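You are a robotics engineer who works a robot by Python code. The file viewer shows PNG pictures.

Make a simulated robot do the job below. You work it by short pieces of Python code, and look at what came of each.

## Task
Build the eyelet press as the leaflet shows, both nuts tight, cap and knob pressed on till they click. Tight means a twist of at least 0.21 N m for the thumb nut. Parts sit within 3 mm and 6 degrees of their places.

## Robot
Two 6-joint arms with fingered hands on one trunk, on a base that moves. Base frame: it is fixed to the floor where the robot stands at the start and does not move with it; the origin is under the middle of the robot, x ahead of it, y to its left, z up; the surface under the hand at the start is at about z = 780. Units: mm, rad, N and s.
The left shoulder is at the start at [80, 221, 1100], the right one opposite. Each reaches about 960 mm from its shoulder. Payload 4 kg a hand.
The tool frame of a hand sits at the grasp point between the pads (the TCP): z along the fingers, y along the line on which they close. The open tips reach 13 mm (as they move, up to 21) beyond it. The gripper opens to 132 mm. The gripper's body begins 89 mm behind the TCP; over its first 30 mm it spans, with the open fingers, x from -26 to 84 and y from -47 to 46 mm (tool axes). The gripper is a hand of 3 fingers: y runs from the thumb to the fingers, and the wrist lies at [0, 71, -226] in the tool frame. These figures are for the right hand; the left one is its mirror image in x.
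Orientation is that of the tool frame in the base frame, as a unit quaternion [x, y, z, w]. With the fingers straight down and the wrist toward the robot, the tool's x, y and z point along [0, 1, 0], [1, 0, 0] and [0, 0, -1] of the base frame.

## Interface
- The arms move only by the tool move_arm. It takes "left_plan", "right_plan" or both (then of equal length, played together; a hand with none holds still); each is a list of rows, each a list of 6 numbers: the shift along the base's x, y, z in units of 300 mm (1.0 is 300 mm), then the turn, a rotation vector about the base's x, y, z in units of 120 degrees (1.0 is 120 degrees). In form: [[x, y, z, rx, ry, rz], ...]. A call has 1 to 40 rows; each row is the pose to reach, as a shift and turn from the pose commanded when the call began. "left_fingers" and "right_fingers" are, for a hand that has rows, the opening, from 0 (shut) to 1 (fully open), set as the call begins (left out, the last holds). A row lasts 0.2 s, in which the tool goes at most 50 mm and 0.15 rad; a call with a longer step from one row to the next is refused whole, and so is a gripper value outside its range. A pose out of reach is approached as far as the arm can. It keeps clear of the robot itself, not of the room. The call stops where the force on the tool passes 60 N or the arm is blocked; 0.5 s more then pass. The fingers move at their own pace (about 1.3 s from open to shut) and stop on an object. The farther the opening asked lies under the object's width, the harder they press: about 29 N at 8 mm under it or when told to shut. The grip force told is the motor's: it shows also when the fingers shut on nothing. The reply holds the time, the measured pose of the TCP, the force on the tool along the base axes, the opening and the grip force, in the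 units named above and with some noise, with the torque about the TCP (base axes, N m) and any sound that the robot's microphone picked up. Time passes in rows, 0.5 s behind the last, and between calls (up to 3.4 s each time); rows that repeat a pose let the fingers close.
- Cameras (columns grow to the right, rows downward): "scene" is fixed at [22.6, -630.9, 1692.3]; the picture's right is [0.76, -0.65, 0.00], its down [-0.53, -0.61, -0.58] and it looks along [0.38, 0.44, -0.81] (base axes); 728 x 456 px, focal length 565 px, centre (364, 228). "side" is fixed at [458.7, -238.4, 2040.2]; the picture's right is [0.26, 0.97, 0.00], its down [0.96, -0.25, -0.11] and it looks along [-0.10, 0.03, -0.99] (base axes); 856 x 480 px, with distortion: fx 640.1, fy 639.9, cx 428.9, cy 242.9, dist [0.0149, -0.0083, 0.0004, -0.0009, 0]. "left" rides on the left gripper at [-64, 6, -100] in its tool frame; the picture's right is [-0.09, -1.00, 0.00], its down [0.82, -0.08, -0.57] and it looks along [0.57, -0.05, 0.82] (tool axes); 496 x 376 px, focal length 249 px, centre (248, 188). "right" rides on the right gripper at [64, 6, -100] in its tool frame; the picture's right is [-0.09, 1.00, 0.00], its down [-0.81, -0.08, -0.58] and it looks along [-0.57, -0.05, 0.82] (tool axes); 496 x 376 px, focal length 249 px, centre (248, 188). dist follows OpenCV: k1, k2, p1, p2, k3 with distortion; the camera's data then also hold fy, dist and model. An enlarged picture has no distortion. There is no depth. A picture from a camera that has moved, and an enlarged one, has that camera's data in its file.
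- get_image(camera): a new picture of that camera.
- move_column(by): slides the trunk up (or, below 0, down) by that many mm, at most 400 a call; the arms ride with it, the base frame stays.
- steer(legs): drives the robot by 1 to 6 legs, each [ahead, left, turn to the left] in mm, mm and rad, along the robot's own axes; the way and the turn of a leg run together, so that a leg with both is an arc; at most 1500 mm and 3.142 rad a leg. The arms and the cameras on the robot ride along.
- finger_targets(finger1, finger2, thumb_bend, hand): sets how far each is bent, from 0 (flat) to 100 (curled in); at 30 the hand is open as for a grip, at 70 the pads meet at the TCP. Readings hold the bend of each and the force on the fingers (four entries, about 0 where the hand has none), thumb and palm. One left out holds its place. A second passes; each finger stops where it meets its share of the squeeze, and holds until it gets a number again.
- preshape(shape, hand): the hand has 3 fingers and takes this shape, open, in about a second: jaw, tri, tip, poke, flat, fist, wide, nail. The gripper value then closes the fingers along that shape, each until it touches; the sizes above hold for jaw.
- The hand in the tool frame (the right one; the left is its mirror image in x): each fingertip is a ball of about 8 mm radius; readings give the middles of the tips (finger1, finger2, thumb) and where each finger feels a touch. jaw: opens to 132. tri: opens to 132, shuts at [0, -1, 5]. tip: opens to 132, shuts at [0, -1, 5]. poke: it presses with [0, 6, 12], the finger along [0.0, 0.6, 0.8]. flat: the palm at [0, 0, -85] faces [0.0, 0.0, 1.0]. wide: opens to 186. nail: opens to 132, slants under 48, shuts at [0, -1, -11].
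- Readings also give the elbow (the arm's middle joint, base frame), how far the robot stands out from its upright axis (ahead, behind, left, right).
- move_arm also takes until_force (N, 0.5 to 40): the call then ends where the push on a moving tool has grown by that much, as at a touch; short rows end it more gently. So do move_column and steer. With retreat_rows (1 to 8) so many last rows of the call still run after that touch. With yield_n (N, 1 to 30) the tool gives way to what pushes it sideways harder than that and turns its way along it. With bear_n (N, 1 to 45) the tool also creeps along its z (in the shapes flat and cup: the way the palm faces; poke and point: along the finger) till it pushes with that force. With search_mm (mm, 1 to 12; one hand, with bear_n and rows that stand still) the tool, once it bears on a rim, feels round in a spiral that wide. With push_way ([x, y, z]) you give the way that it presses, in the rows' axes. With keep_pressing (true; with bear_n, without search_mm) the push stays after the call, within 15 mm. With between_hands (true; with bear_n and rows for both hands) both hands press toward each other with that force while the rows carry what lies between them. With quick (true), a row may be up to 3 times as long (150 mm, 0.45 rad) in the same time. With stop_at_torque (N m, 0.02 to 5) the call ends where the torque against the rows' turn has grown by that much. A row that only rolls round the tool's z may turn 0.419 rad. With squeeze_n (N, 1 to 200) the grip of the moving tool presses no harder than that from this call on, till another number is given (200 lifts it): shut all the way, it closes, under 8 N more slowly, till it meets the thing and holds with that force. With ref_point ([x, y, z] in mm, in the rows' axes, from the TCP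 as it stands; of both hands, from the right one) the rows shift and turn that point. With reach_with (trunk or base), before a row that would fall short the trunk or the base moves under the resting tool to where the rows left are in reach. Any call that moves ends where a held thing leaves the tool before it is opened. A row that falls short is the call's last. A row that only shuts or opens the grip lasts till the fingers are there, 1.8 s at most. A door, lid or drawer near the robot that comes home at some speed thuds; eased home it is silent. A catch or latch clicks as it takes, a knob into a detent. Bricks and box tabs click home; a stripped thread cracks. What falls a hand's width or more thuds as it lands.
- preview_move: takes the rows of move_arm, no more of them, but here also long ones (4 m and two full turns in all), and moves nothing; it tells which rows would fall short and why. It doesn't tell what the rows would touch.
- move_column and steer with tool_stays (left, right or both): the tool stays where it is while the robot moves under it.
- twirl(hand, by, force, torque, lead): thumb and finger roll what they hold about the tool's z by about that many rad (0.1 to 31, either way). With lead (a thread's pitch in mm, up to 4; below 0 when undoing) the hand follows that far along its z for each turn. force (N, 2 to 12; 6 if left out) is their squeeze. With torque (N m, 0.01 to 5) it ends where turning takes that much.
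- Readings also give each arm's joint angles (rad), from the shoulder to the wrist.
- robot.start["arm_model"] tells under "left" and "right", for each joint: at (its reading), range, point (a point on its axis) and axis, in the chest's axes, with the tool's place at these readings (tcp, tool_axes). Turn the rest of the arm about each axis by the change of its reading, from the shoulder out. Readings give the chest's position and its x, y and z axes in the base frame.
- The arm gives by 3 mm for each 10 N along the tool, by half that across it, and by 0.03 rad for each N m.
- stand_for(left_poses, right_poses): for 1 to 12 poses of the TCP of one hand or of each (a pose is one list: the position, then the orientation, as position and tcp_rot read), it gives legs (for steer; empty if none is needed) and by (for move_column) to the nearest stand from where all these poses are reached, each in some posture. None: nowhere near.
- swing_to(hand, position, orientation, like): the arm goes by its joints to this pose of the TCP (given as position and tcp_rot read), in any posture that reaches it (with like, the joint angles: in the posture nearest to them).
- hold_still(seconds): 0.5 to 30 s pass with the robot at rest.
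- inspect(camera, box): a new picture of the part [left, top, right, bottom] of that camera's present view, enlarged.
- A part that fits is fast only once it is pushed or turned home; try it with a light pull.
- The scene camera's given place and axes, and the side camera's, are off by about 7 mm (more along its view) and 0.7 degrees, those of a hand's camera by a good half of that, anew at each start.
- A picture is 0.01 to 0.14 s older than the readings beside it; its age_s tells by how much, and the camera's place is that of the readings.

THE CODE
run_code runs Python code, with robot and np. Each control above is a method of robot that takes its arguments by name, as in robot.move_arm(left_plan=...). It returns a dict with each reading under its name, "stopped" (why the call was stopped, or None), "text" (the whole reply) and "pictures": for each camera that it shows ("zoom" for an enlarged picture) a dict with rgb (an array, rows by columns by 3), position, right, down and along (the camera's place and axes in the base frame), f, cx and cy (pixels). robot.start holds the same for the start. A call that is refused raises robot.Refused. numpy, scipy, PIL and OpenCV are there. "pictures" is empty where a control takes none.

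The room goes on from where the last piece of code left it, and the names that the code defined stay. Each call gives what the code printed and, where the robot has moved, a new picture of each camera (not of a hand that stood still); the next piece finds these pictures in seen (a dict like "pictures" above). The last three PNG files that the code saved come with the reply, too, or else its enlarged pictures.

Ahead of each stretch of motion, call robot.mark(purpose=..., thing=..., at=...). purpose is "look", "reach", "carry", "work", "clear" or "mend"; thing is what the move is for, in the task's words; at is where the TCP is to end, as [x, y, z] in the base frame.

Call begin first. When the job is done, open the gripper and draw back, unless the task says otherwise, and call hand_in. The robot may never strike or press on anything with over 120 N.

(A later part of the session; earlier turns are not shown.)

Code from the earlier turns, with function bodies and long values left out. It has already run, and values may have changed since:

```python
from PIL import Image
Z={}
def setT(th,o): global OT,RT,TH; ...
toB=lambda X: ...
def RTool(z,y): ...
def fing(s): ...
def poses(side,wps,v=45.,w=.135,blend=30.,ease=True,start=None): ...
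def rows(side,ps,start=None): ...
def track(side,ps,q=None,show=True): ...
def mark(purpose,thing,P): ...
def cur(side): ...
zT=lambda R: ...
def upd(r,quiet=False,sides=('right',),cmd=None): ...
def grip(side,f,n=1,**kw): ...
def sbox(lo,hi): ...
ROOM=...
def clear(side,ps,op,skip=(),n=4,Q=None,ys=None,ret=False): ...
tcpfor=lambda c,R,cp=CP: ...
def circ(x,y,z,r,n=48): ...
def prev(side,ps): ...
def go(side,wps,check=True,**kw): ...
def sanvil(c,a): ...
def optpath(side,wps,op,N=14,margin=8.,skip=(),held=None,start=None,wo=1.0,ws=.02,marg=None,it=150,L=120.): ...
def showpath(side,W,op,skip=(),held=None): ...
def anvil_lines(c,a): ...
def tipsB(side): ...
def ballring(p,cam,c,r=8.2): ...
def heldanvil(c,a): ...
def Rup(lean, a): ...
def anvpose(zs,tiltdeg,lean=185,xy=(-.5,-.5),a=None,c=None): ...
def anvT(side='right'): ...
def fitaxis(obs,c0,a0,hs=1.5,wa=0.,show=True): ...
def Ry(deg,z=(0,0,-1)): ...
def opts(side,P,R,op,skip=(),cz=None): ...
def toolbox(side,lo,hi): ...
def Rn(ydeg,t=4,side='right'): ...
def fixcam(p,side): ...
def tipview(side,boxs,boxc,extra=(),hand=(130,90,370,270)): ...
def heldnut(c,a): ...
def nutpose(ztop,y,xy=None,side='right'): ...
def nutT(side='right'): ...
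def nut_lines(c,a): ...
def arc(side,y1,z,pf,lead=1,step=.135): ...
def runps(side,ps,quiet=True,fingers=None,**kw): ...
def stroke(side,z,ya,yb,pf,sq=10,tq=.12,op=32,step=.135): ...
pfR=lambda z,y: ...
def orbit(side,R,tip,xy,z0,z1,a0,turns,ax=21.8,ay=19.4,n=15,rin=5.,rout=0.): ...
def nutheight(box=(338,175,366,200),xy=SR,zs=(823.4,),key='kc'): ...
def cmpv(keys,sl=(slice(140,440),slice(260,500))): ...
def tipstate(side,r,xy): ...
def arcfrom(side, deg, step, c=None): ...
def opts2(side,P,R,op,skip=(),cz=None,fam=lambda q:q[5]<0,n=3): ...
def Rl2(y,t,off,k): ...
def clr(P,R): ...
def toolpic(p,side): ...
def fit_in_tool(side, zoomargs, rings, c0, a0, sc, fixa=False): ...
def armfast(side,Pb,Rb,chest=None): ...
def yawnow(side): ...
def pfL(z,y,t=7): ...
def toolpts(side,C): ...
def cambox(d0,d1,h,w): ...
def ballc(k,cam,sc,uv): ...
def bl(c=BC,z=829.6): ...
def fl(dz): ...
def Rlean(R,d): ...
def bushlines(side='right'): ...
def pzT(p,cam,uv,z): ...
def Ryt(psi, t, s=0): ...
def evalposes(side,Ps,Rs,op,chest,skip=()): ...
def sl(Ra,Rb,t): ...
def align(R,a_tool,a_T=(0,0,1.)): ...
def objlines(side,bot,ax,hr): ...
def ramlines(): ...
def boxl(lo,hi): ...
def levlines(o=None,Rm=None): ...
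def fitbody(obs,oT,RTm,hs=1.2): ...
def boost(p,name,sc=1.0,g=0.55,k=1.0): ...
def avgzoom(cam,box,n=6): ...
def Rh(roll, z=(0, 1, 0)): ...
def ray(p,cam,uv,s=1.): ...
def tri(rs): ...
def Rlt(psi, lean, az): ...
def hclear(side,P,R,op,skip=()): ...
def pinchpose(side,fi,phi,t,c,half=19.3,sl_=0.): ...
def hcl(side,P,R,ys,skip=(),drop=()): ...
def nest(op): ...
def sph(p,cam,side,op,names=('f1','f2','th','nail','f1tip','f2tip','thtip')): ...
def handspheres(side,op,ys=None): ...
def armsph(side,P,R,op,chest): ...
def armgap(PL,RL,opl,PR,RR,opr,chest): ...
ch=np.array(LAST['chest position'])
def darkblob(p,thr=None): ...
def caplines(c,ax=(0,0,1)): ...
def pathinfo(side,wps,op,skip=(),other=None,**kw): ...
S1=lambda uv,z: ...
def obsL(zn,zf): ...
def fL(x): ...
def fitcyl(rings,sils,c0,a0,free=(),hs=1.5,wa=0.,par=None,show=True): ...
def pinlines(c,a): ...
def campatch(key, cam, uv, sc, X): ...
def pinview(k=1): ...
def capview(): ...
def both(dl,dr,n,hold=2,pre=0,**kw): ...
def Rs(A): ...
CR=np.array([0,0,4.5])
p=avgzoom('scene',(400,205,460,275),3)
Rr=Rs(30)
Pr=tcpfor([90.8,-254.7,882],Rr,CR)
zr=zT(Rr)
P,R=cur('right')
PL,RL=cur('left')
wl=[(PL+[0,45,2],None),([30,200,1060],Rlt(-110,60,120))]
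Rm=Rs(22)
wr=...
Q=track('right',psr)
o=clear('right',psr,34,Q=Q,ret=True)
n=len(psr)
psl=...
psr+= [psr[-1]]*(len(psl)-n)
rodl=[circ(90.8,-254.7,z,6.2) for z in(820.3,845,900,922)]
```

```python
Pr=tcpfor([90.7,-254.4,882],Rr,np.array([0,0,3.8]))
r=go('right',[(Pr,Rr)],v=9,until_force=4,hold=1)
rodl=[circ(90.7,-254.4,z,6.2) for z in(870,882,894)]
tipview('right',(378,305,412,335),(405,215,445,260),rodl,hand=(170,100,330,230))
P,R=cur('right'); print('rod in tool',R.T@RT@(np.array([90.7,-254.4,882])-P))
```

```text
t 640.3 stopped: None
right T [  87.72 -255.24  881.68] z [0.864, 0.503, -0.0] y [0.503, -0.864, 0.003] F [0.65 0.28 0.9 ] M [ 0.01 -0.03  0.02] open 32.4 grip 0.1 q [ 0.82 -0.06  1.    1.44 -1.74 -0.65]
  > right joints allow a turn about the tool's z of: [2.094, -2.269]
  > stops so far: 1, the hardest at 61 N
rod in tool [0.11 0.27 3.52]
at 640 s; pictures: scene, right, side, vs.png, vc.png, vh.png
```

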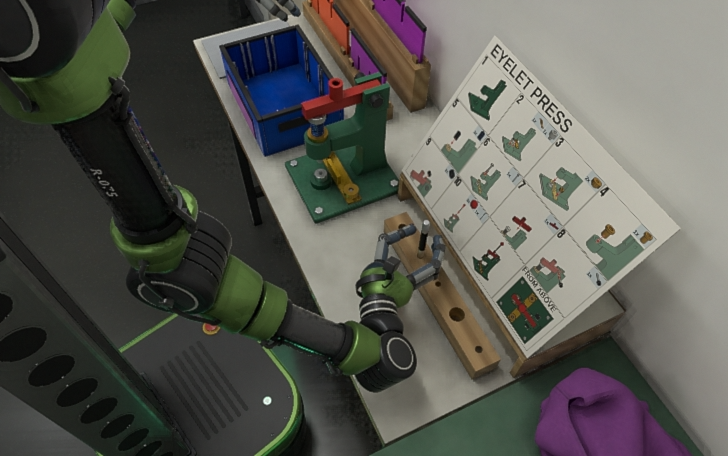

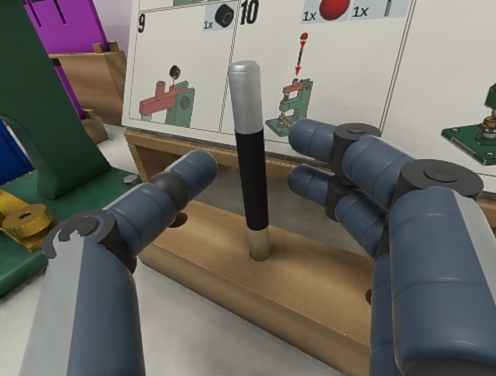

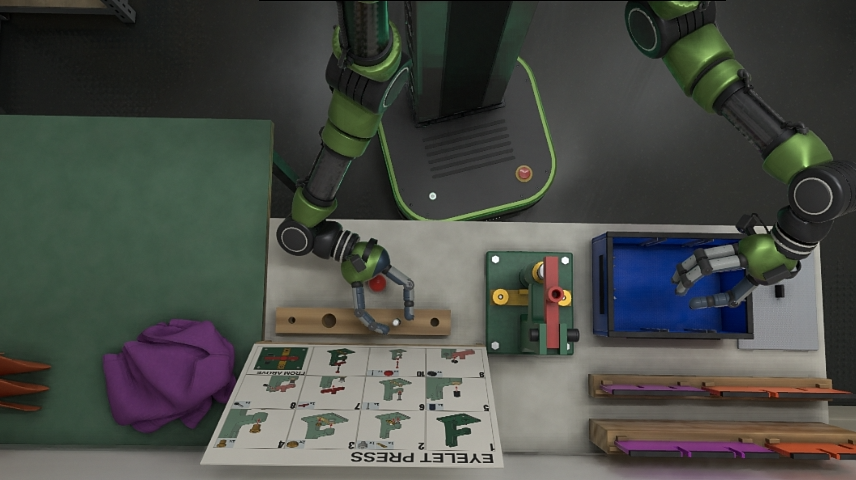

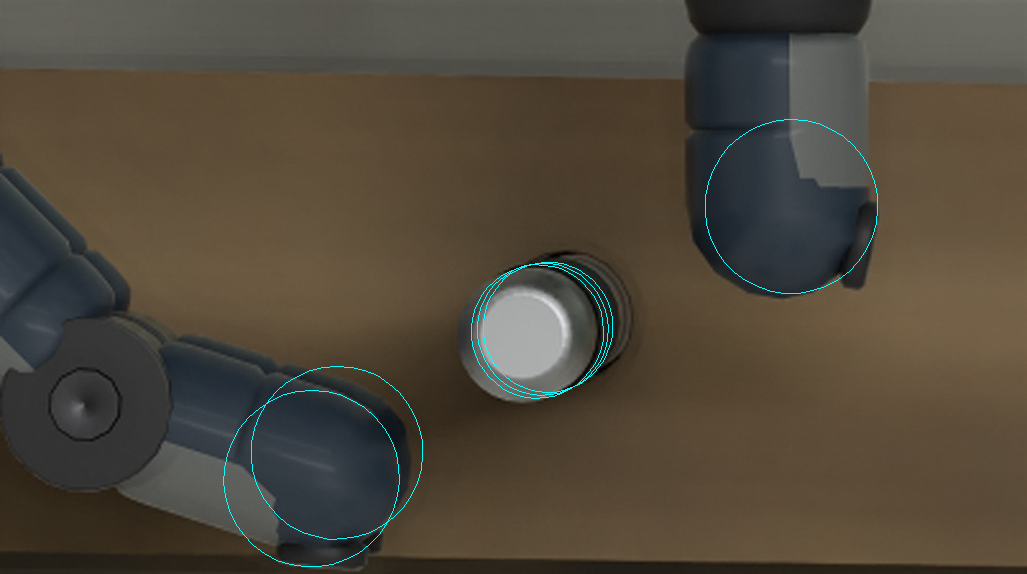

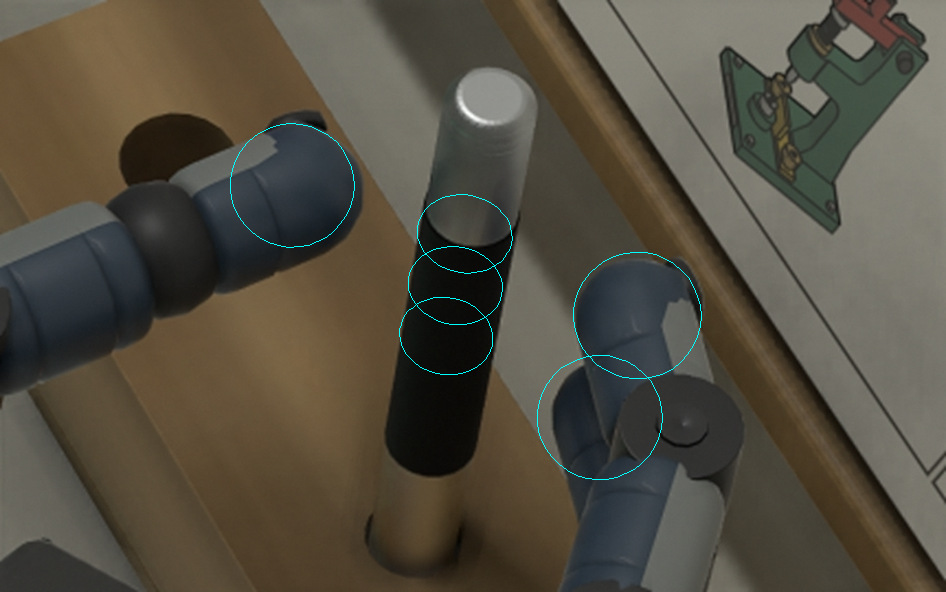

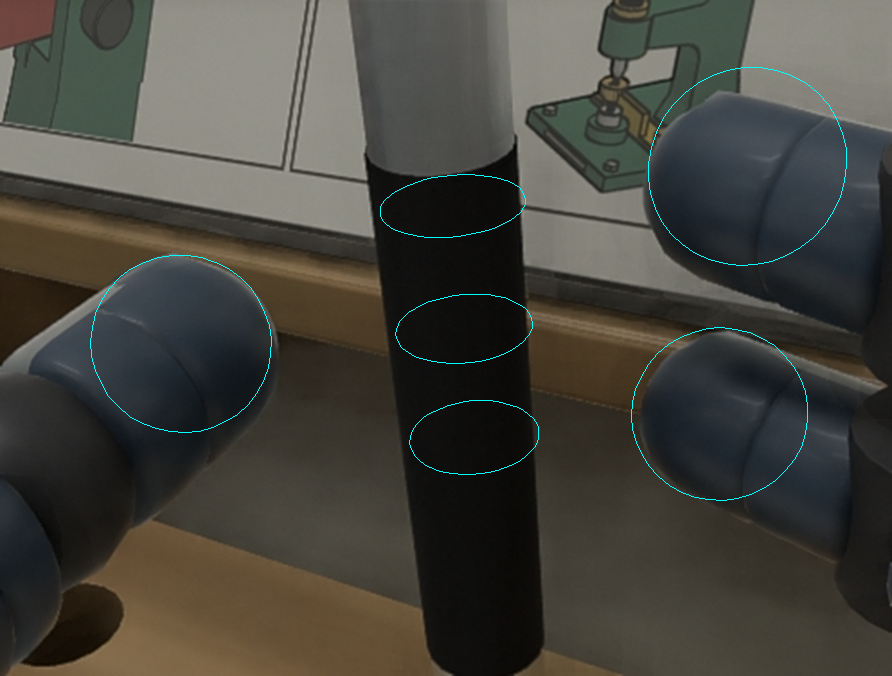

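```python
r=grip('right',0,n=4,squeeze_n=12)
tipview('right',(378,305,412,335),(405,215,445,260),rodl,hand=(170,100,330,230))
```

```text
t 642.3 stopped: None
right T [  90.87 -254.27  881.1 ] z [0.864, 0.504, -0.002] y [0.504, -0.864, 0.003] F [7.81 4.02 0.2 ] M [0.04 0.01 0.01] open 3.7 grip 11.4 q [ 0.82 -0.06  1.    1.45 -1.73 -0.65]
  > right_mean force: [1.83, 0.48, 0.1]
  > right_touch: [[10.7, 4.9, -1.6], [-12.2, 4.2, -1.0], [0.4, -3.8, -2.2]]
  > right joints allow a turn about the tool's z of: [2.094, -2.269]
  > stops so far: 1, the hardest at 61 N
right bend [71.0, 70.0, 69.0] ff [4.6, 4.0, 0.0, 0.0, 8.1, 0.0] tips [[11.7, 6.7, 5.4], [-11.8, 9.2, 5.0], [0.0, -9.4, 2.9]]
at 642 s; pictures: scene, right, side, vs.png, vc.png, vh.png
```

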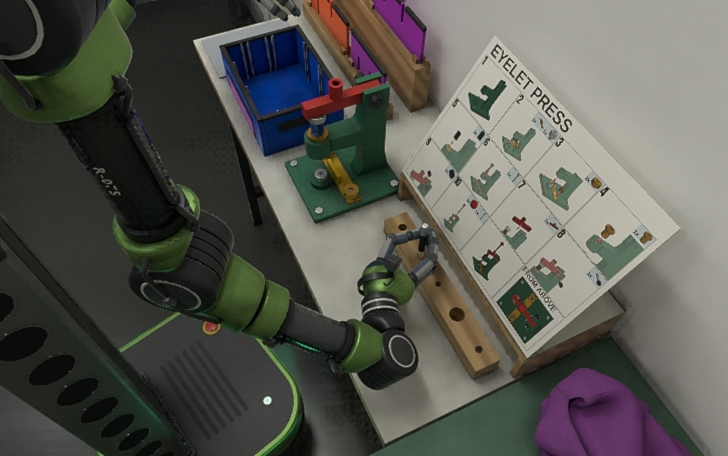

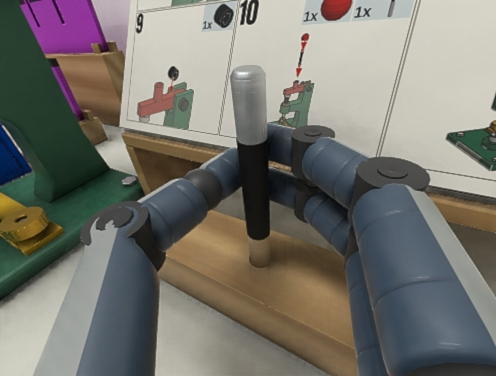

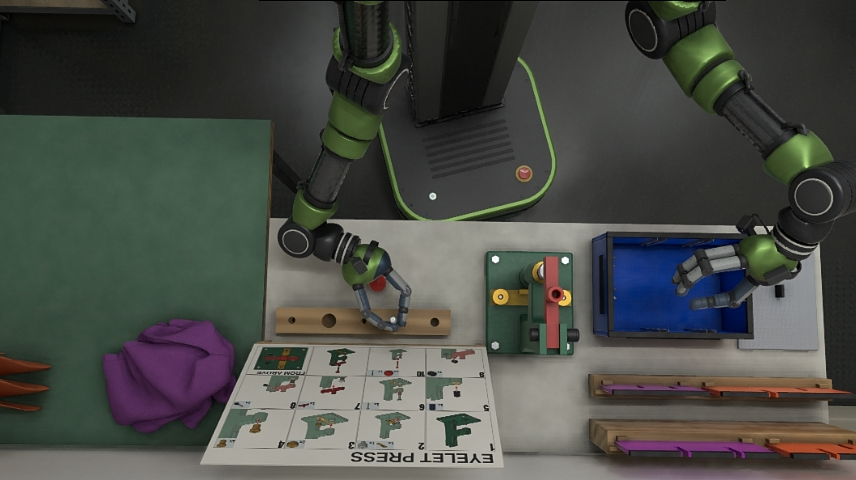

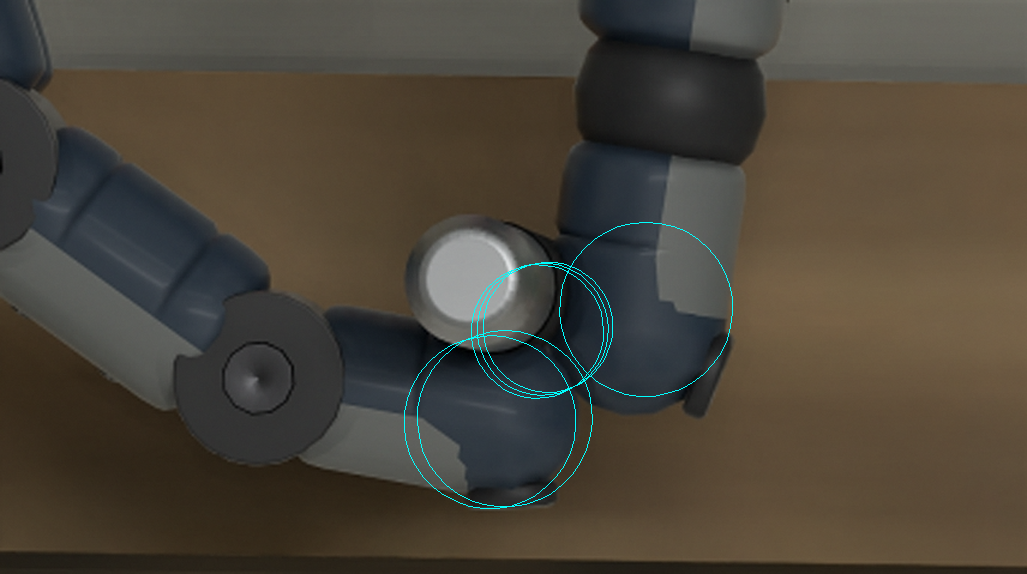

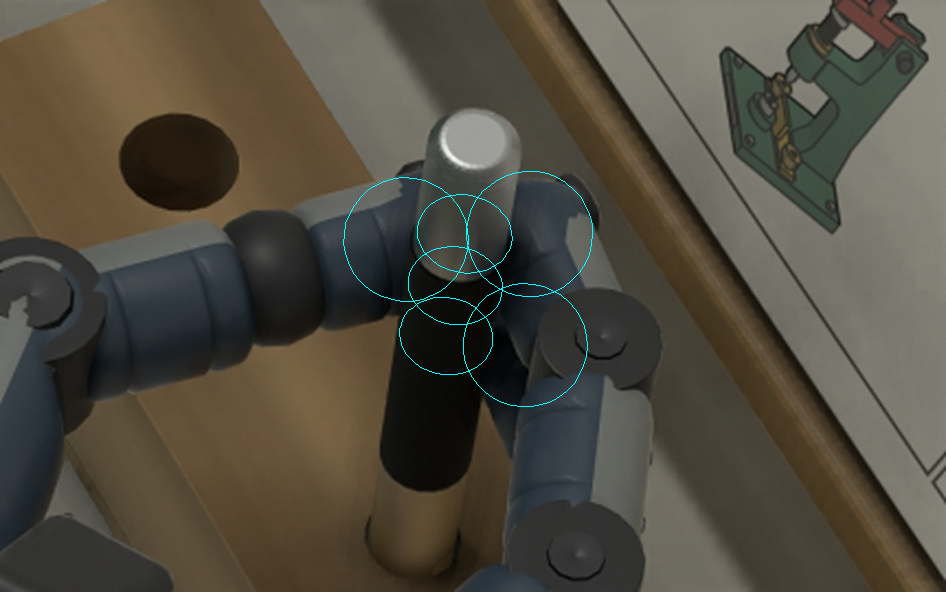

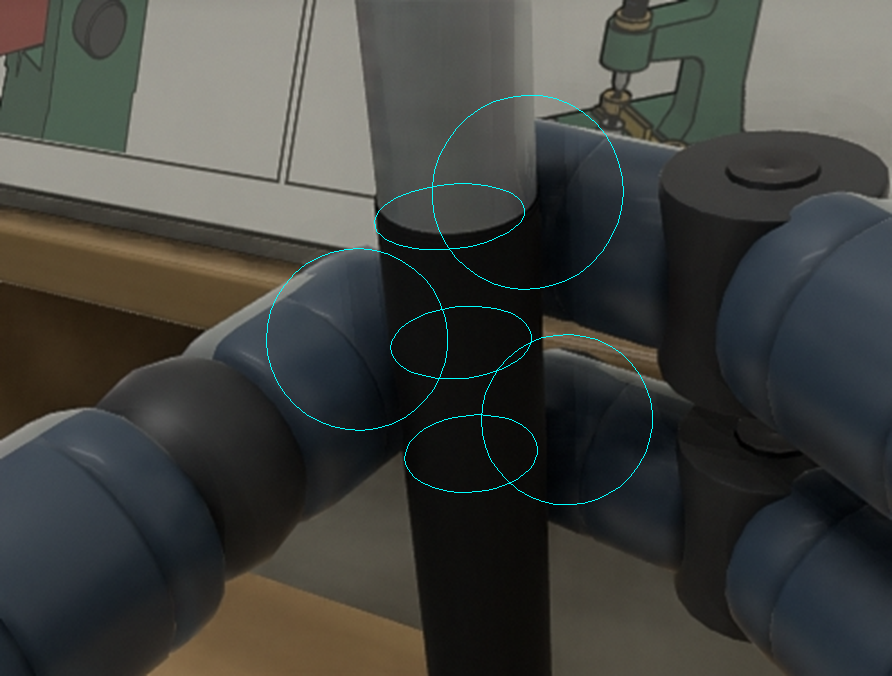

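```python
mark('mend','handle rod',Pr-2*zr)
rw=[[0]*6]+[list(map(float,np.r_[RT@(-1.9*zr)/300,0,0,0]))]*3
r=upd(robot.move_arm(right_plan=rw,right_fingers=0.105),False,('right',),None); fing('right')
Z['s']=avgzoom('side',(384,311,410,333),6); boost(Z['s'],'/tmp/s0.png',1.5,k=1.4,g=.65)
tipview('right',(384,311,410,333),(405,215,445,260),rodl,hand=None)
```

```text
t 644.6 stopped: None
right T [  86.78 -257.65  882.22] z [0.864, 0.503, -0.001] y [0.503, -0.864, 0.003] F [ 0.62  0.38 -0.7 ] M [-0.01  0.01  0.01] open 18.1 grip 0.0 q [ 0.83 -0.07  1.    1.44 -1.75 -0.64]
  > right_mean force: [-0.17, 0.02, 0.14]
  > right joints allow a turn about the tool's z of: [2.094, -2.269]
  > stops so far: 1, the hardest at 61 N
right bend [64.0, 64.0, 64.0] ff [0.0, 0.0, 0.0, 0.0, 0.0, 0.1] tips [[11.8, 17.4, 6.1], [-12.1, 17.7, 5.2], [0.0, -19.1, 4.2]]
at 645 s; pictures: scene, right, side, s0.png, vs.png, vc.png
```

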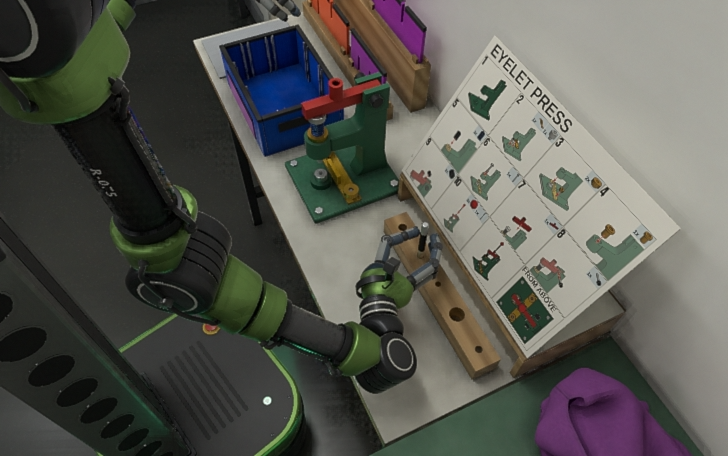

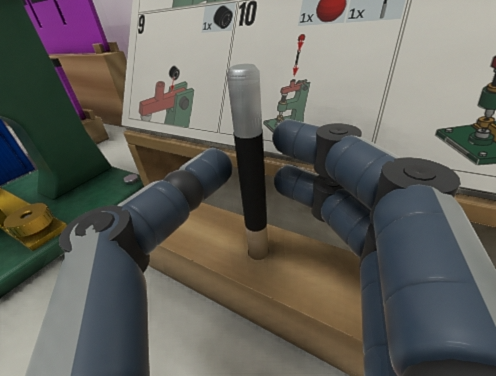

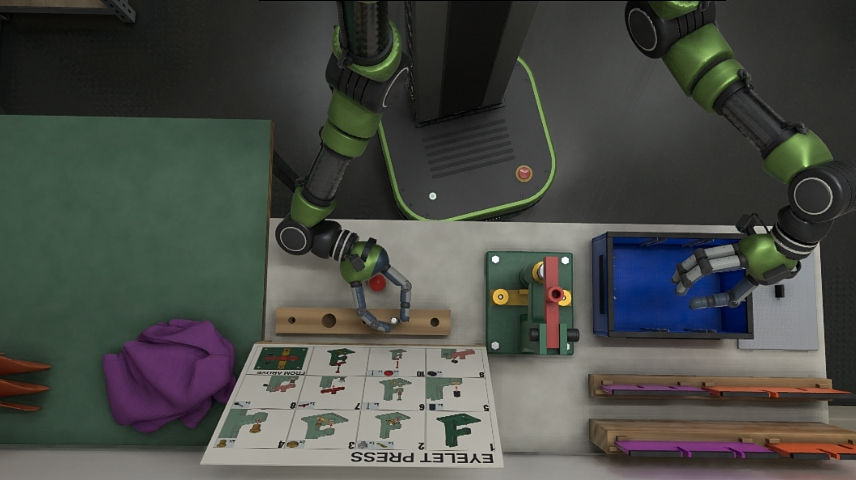

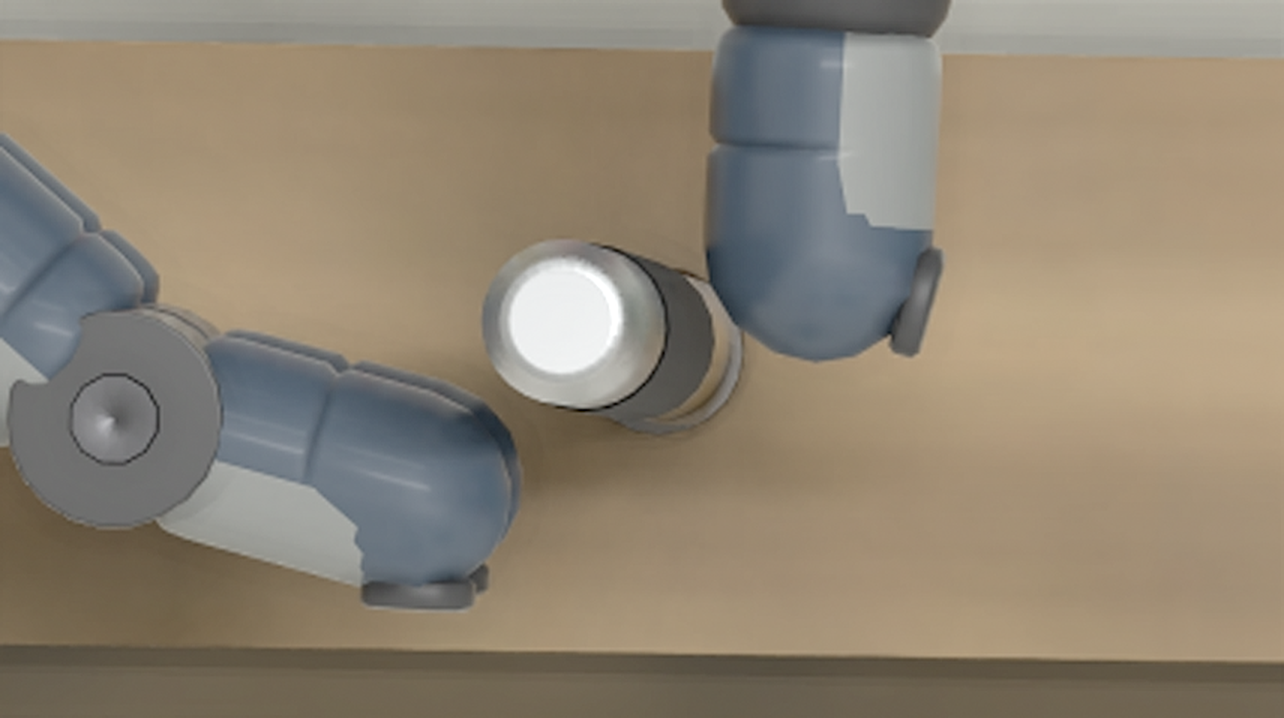

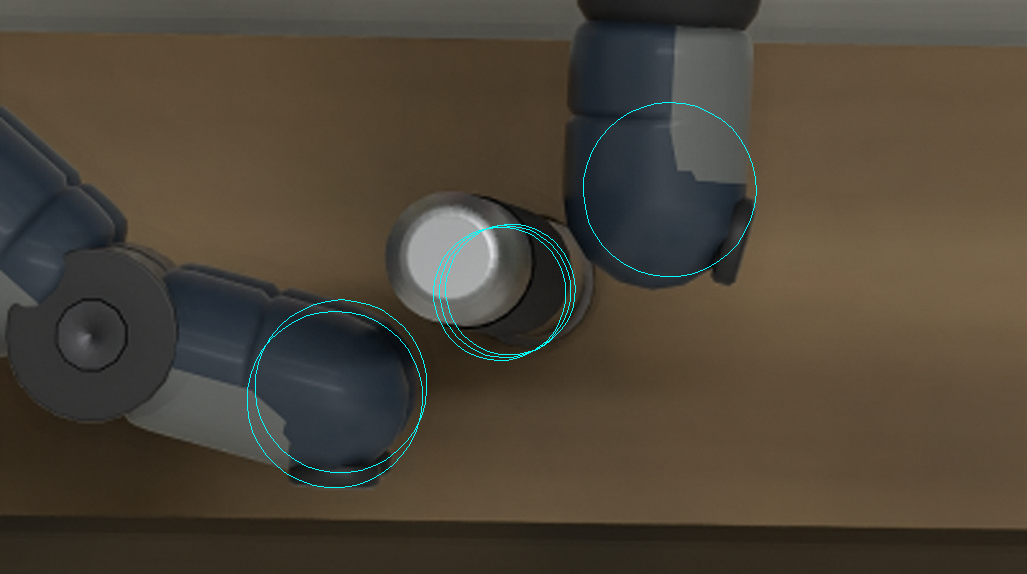

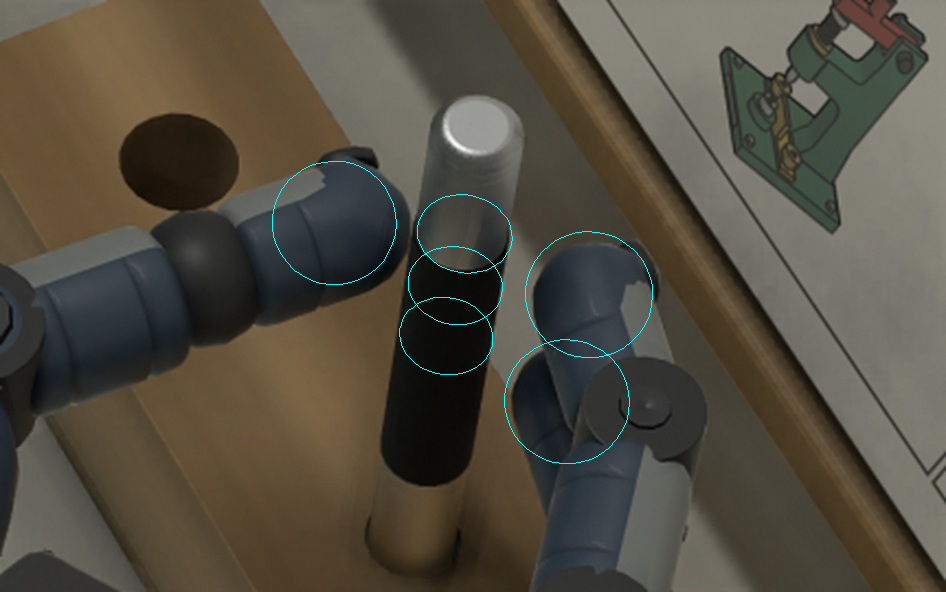

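```python
rw=[list(map(float,np.r_[RT@(-2.4*k*zr)/300,0,0,0])) for k in(.5,1,1)]
r=upd(robot.move_arm(right_plan=rw),False,('right',),None); fing('right')
Z['s']=avgzoom('side',(384,311,410,333),6); boost(Z['s'],'/tmp/s0.png',1.5,k=1.4,g=.65)
```

```text
t 645.4 stopped: None
right T [  85.98 -258.52  882.04] z [0.864, 0.503, -0.001] y [0.503, -0.864, 0.003] F [ 0.06  0.54 -0.5 ] M [0.   0.03 0.01] open 18.1 grip 0.0 q [ 0.84 -0.07  1.    1.44 -1.75 -0.65]
  > right joints allow a turn about the tool's z of: [2.094, -2.269]
  > stops so far: 1, the hardest at 61 N
right bend [64.0, 64.0, 64.0] ff [0.1, 0.0, 0.0, 0.0, 0.0, 0.1] tips [[11.8, 17.4, 6.1], [-12.1, 17.7, 5.2], [-0.1, -17.9, 4.2]]
at 645 s; pictures: scene, side, s0.png
```

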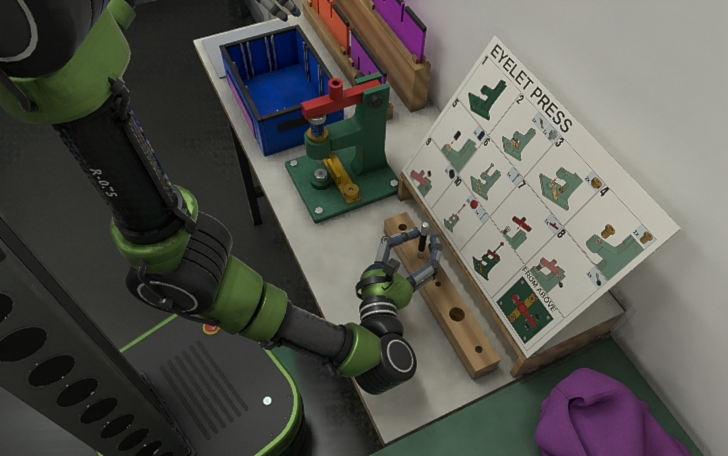

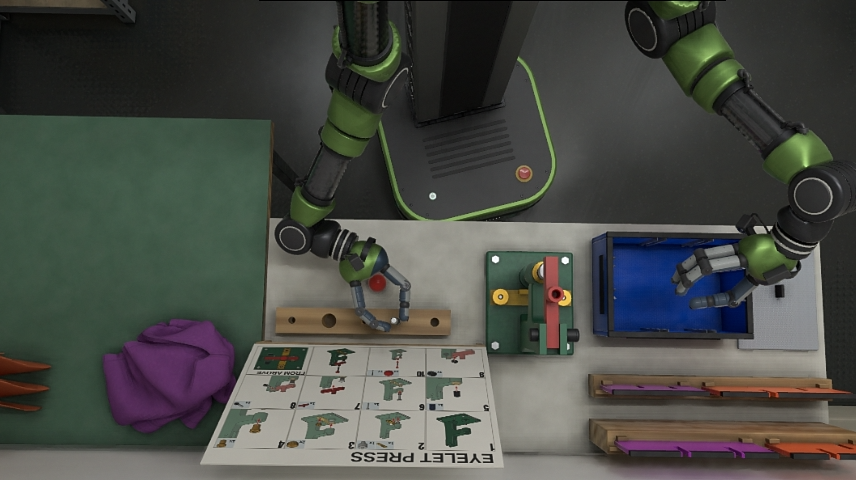

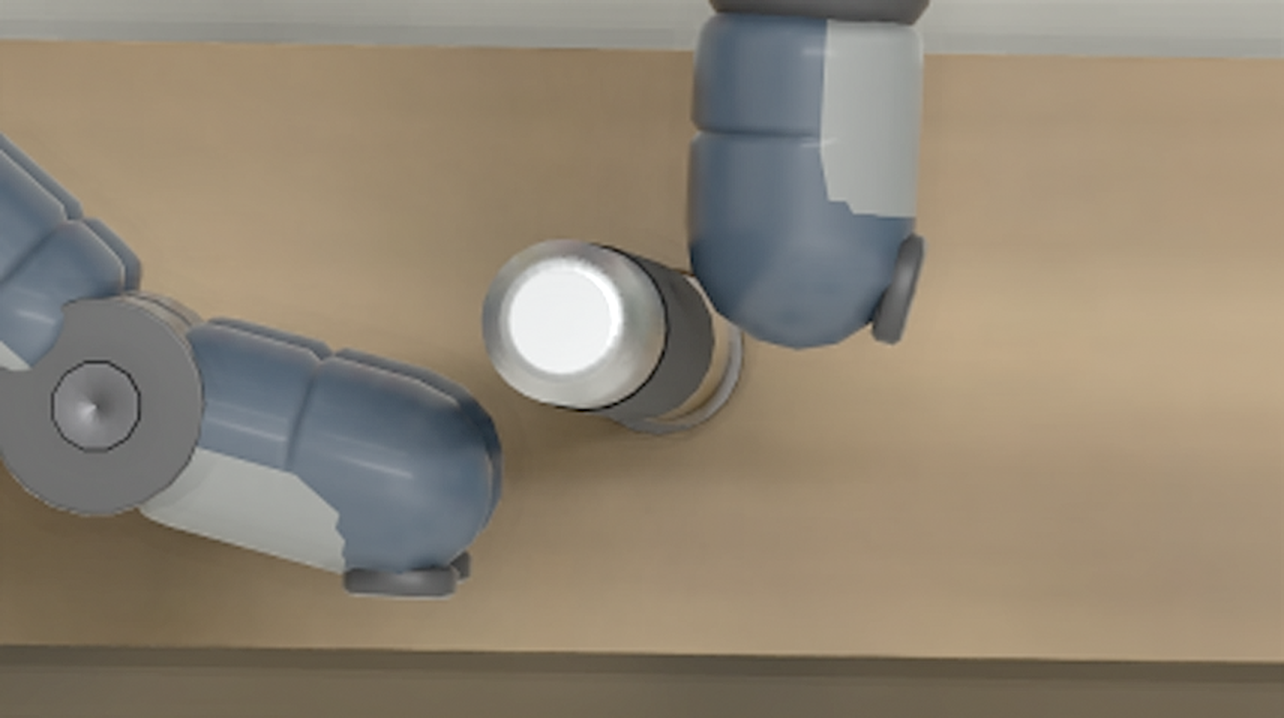

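```python
yr=RT.T@Rr[:,1]
rw=[list(map(float,np.r_[RT@(-0.9*zr-0.4*yr)/300,0,0,0]))]*5
r=upd(robot.move_arm(right_plan=rw,right_fingers=0.0,squeeze_n=12),False,('right',),None); fing('right')
Z['s']=avgzoom('side',(384,311,410,333),6); boost(Z['s'],'/tmp/s0.png',1.5,k=1.4,g=.65)
Z['h']=fixcam(avgzoom('right',(170,100,330,230),3),'right'); boost(Z['h'],'/tmp/h.png',1.8,g=.8)
```

```text
t 646.6 stopped: None
right T [  83.23 -259.42  883.05] z [0.865, 0.503, -0.001] y [0.503, -0.865, 0.003] F [0.25 0.59 0.2 ] M [ 0.   -0.01 -0.02] open 7.5 grip 11.9 q [ 0.84 -0.07  1.01  1.43 -1.75 -0.64]
  > right_mean force: [0.27, 0.2, -0.06]
  > right_touch: [[12.3, 5.8, 4.1], [-11.1, 6.2, 4.3], [0.3, -5.6, 4.4]]
  > right joints allow a turn about the tool's z of: [2.094, -2.269]
  > stops so far: 1, the hardest at 61 N
right bend [68.0, 68.0, 67.0] ff [6.4, 5.0, 0.1, 0.0, 11.8, 0.1] tips [[11.7, 11.2, 5.7], [-11.9, 11.0, 4.3], [-0.1, -12.1, 4.0]]
at 647 s; pictures: scene, right, side, s0.png, h.png
```

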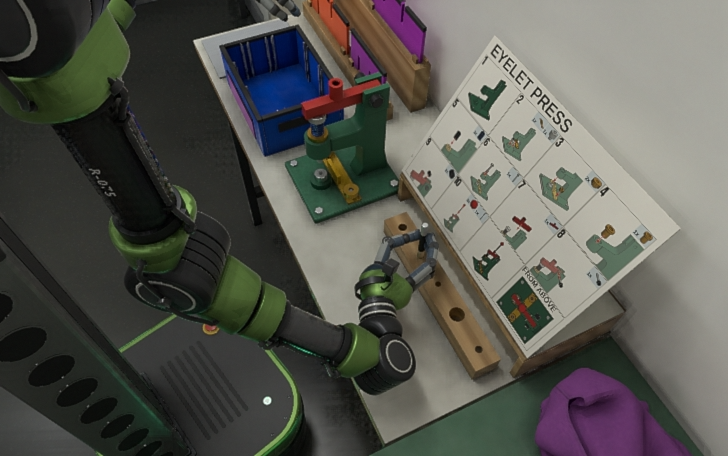

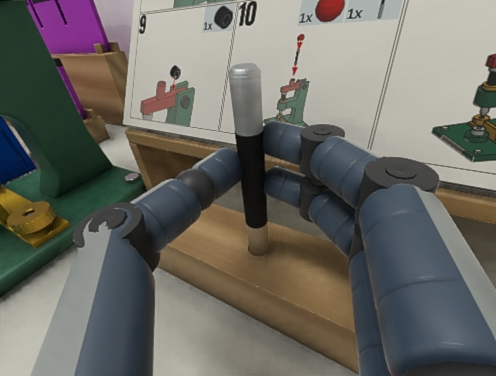

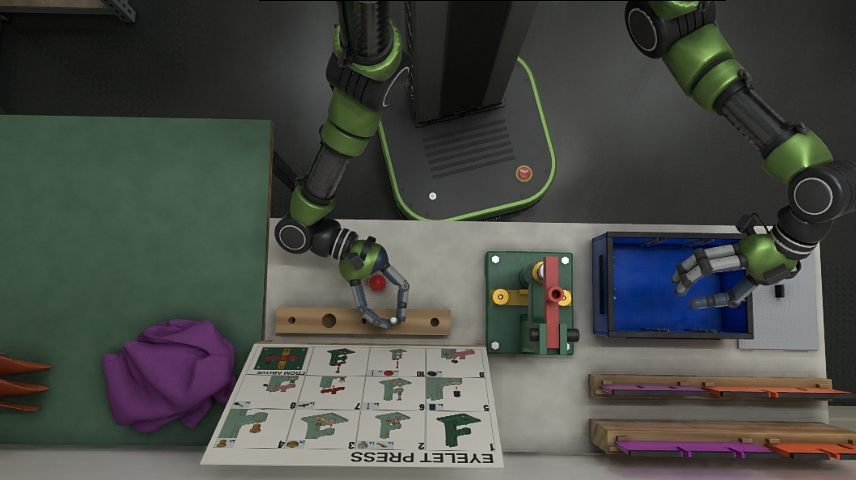

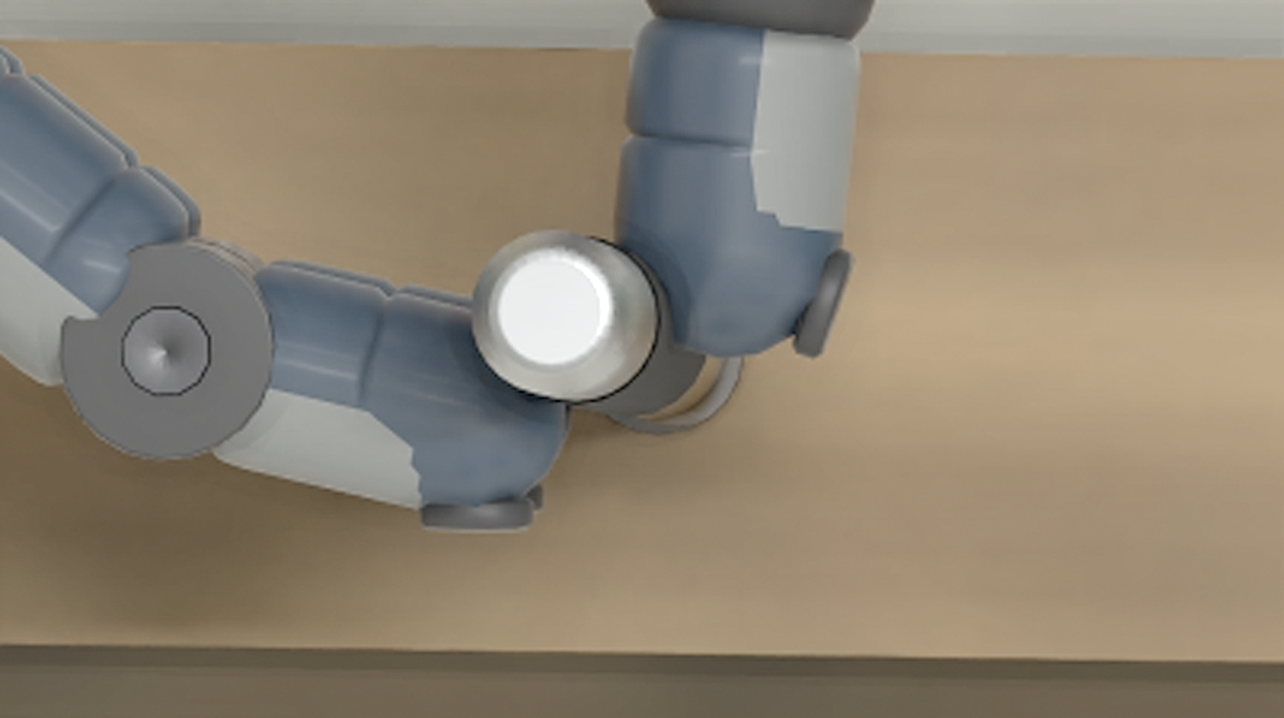

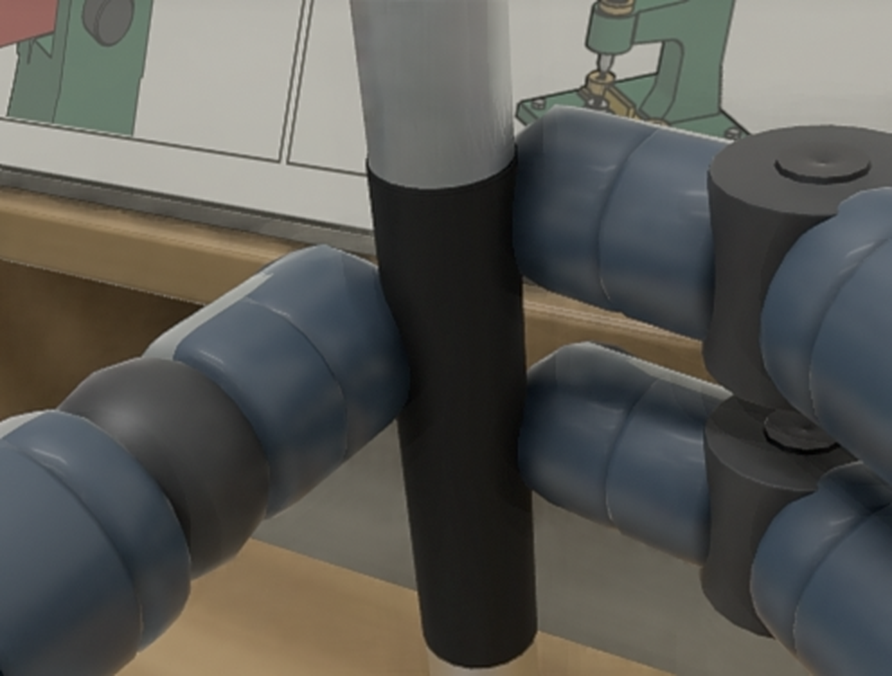

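```python
P,R=cur('right')
mark('carry','handle rod',[37,-3,1108])
r=go('right',[(P+[0,0,24]-0.4*zr,None)],v=8,hold=4); fing('right')
h0=Z['h']; Z['h']=fixcam(avgzoom('right',(170,100,330,230),3),'right')
a=np.dstack([h0['rgb'].mean(2),Z['h']['rgb'].mean(2),Z['h']['rgb'].mean(2)]); Image.fromarray((255*(a/255)**.6).astype(np.uint8)).resize((892,676),Image.LANCZOS).save('/tmp/h.png')
Z['s']=avgzoom('side',(384,311,410,333),6); boost(Z['s'],'/tmp/s0.png',1.5,k=1.4,g=.65)
```

```text
t 648.5 stopped: None
right T [  83.9  -258.22  908.27] z [0.864, 0.503, -0.002] y [0.503, -0.864, 0.002] F [ 0.01 -0.41 -1.9 ] M [-0.01 -0.    0.01] open 7.9 grip 12.0 q [ 0.84 -0.13  1.16  1.45 -1.76 -0.55]
  > right_mean force: [0.11, -0.04, -2.2]
  > right_touch: [[12.0, 5.8, 5.6], [-12.6, 6.0, 5.1], [-0.3, -5.7, 3.3]]
  > right joints allow a turn about the tool's z of: [2.269, -1.745]
  > stops so far: 1, the hardest at 61 N
right bend [68.0, 68.0, 67.0] ff [6.5, 5.8, 0.0, 0.0, 12.3, 0.1] tips [[12.3, 10.9, 4.9], [-11.9, 11.0, 4.3], [0.0, -11.8, 3.2]]
at 649 s; pictures: scene, right, side, h.png, s0.png
```

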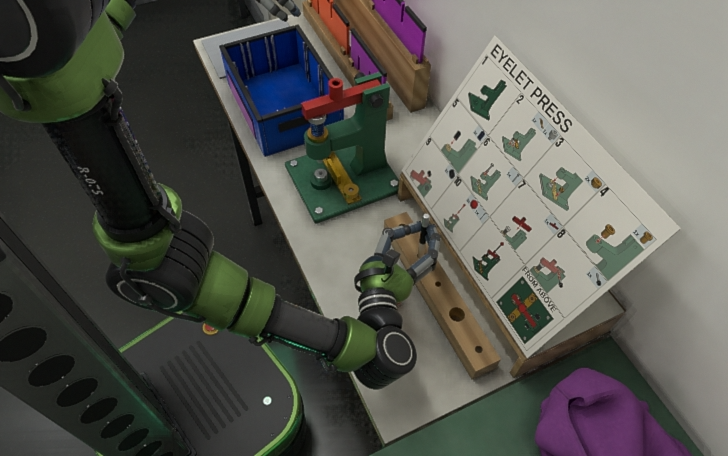

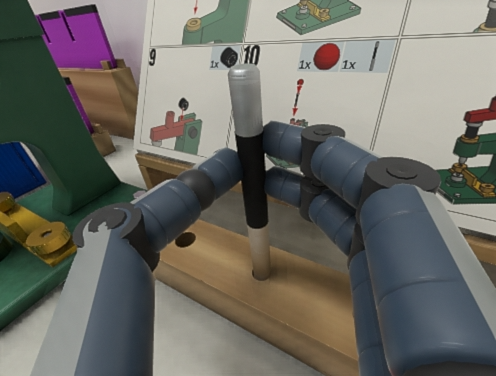

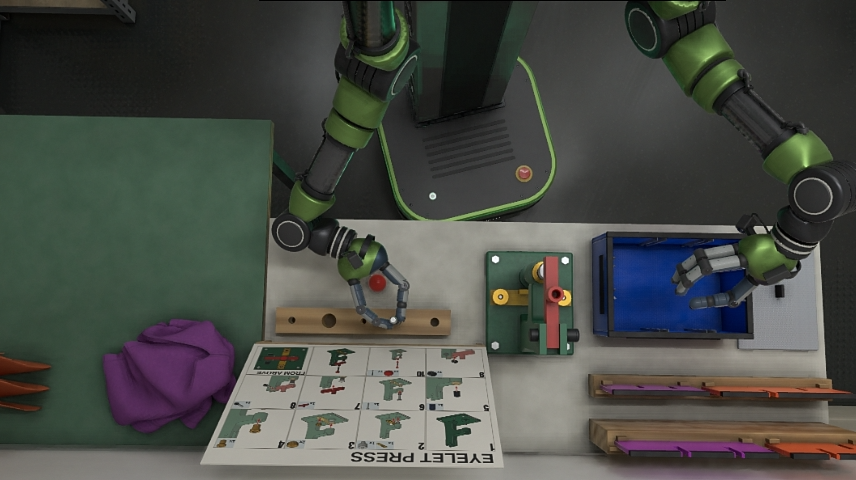

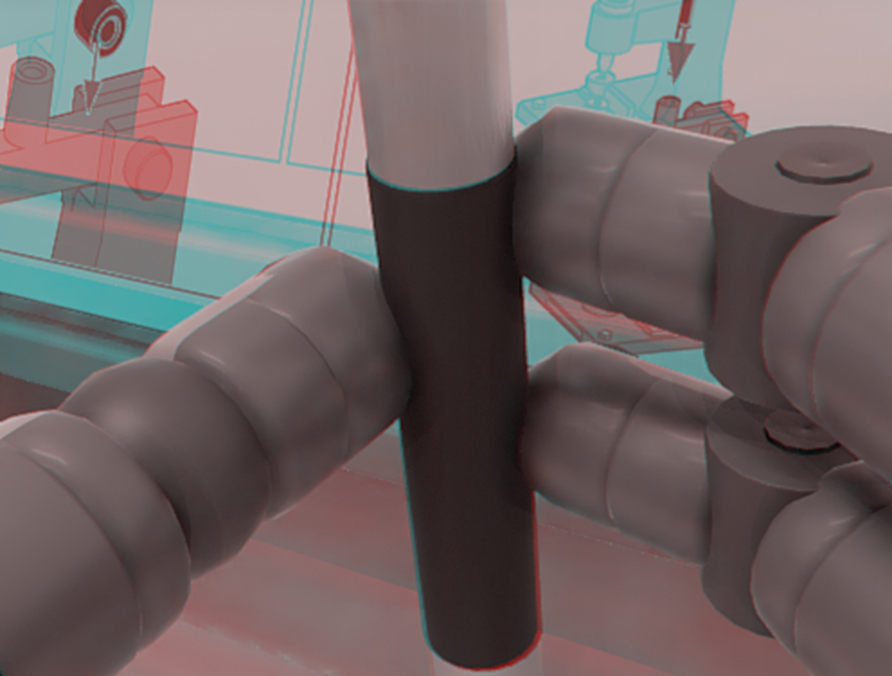

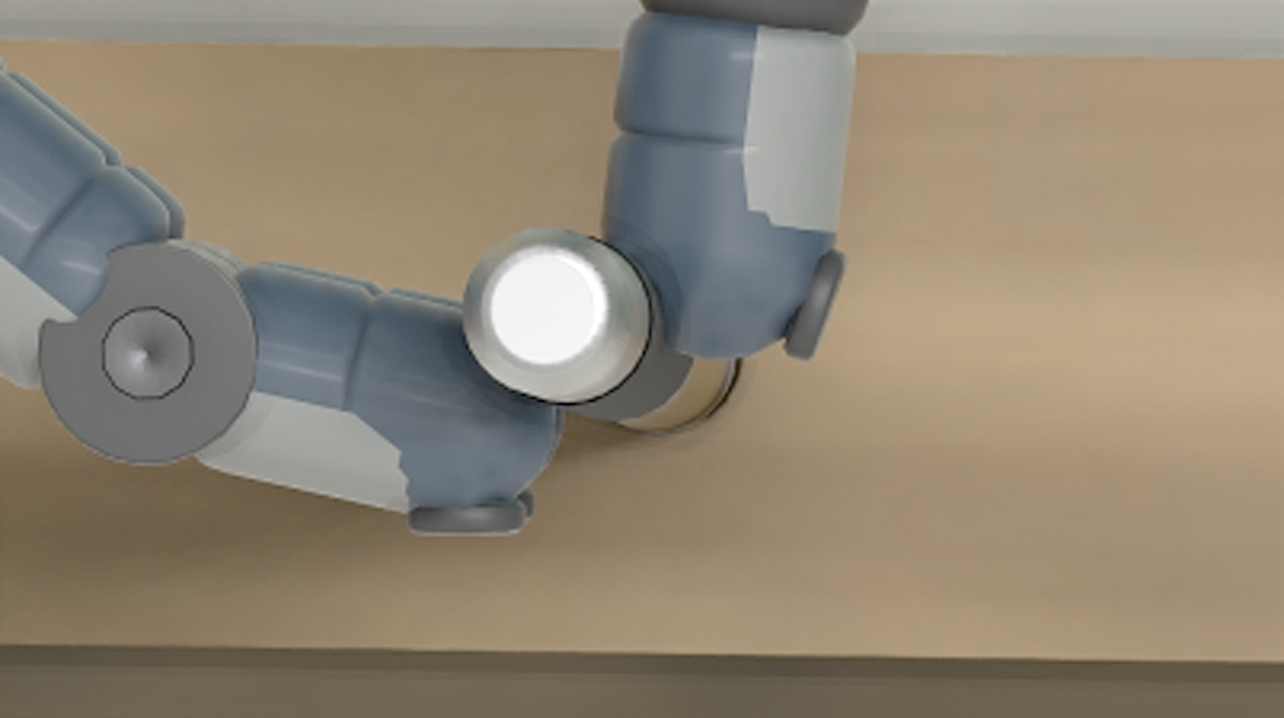

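```python
P,R=cur('right')
r=go('right',[(P+[0,0,26]-0.8*zr,None)],v=9,hold=2); fing('right')
h1=Z['h']; Z['h']=fixcam(avgzoom('right',(170,100,330,230),3),'right')
a=np.dstack([h1['rgb'].mean(2),Z['h']['rgb'].mean(2),Z['h']['rgb'].mean(2)]); Image.fromarray((255*(a/255)**.6).astype(np.uint8)).resize((892,676),Image.LANCZOS).save('/tmp/h.png')
Z['s']=avgzoom('side',(384,311,410,333),6); boost(Z['s'],'/tmp/s0.png',1.5,k=1.4,g=.65)
Z['c']=avgzoom('scene',(398,196,452,262),4); boost(Z['c'],'/tmp/c.png',2,k=1.3,g=.7)
```

```text
t 650.0 stopped: None
right T [  80.99 -258.89  933.04] z [0.865, 0.503, -0.002] y [0.503, -0.865, 0.003] F [-0.53 -0.35 -2.  ] M [-0.02  0.05 -0.01] open 7.5 grip 12.2 q [ 0.85 -0.17  1.3   1.47 -1.78 -0.46]
  > right_mean force: [-0.13, 0.04, -1.22]
  > right_touch: [[12.5, 6.2, 5.4], [-12.3, 5.6, 4.9], [-0.4, -5.3, 3.8]]
  > right joints allow a turn about the tool's z of: [2.269, -1.571]
  > stops so far: 1, the hardest at 61 N
right bend [68.0, 68.0, 67.0] ff [6.2, 5.6, 0.0, 0.0, 11.8, 0.1] tips [[12.3, 10.9, 4.9], [-11.9, 11.0, 4.3], [-0.4, -12.4, 4.1]]
at 650 s; pictures: scene, right, side, h.png, s0.png, c.png
```

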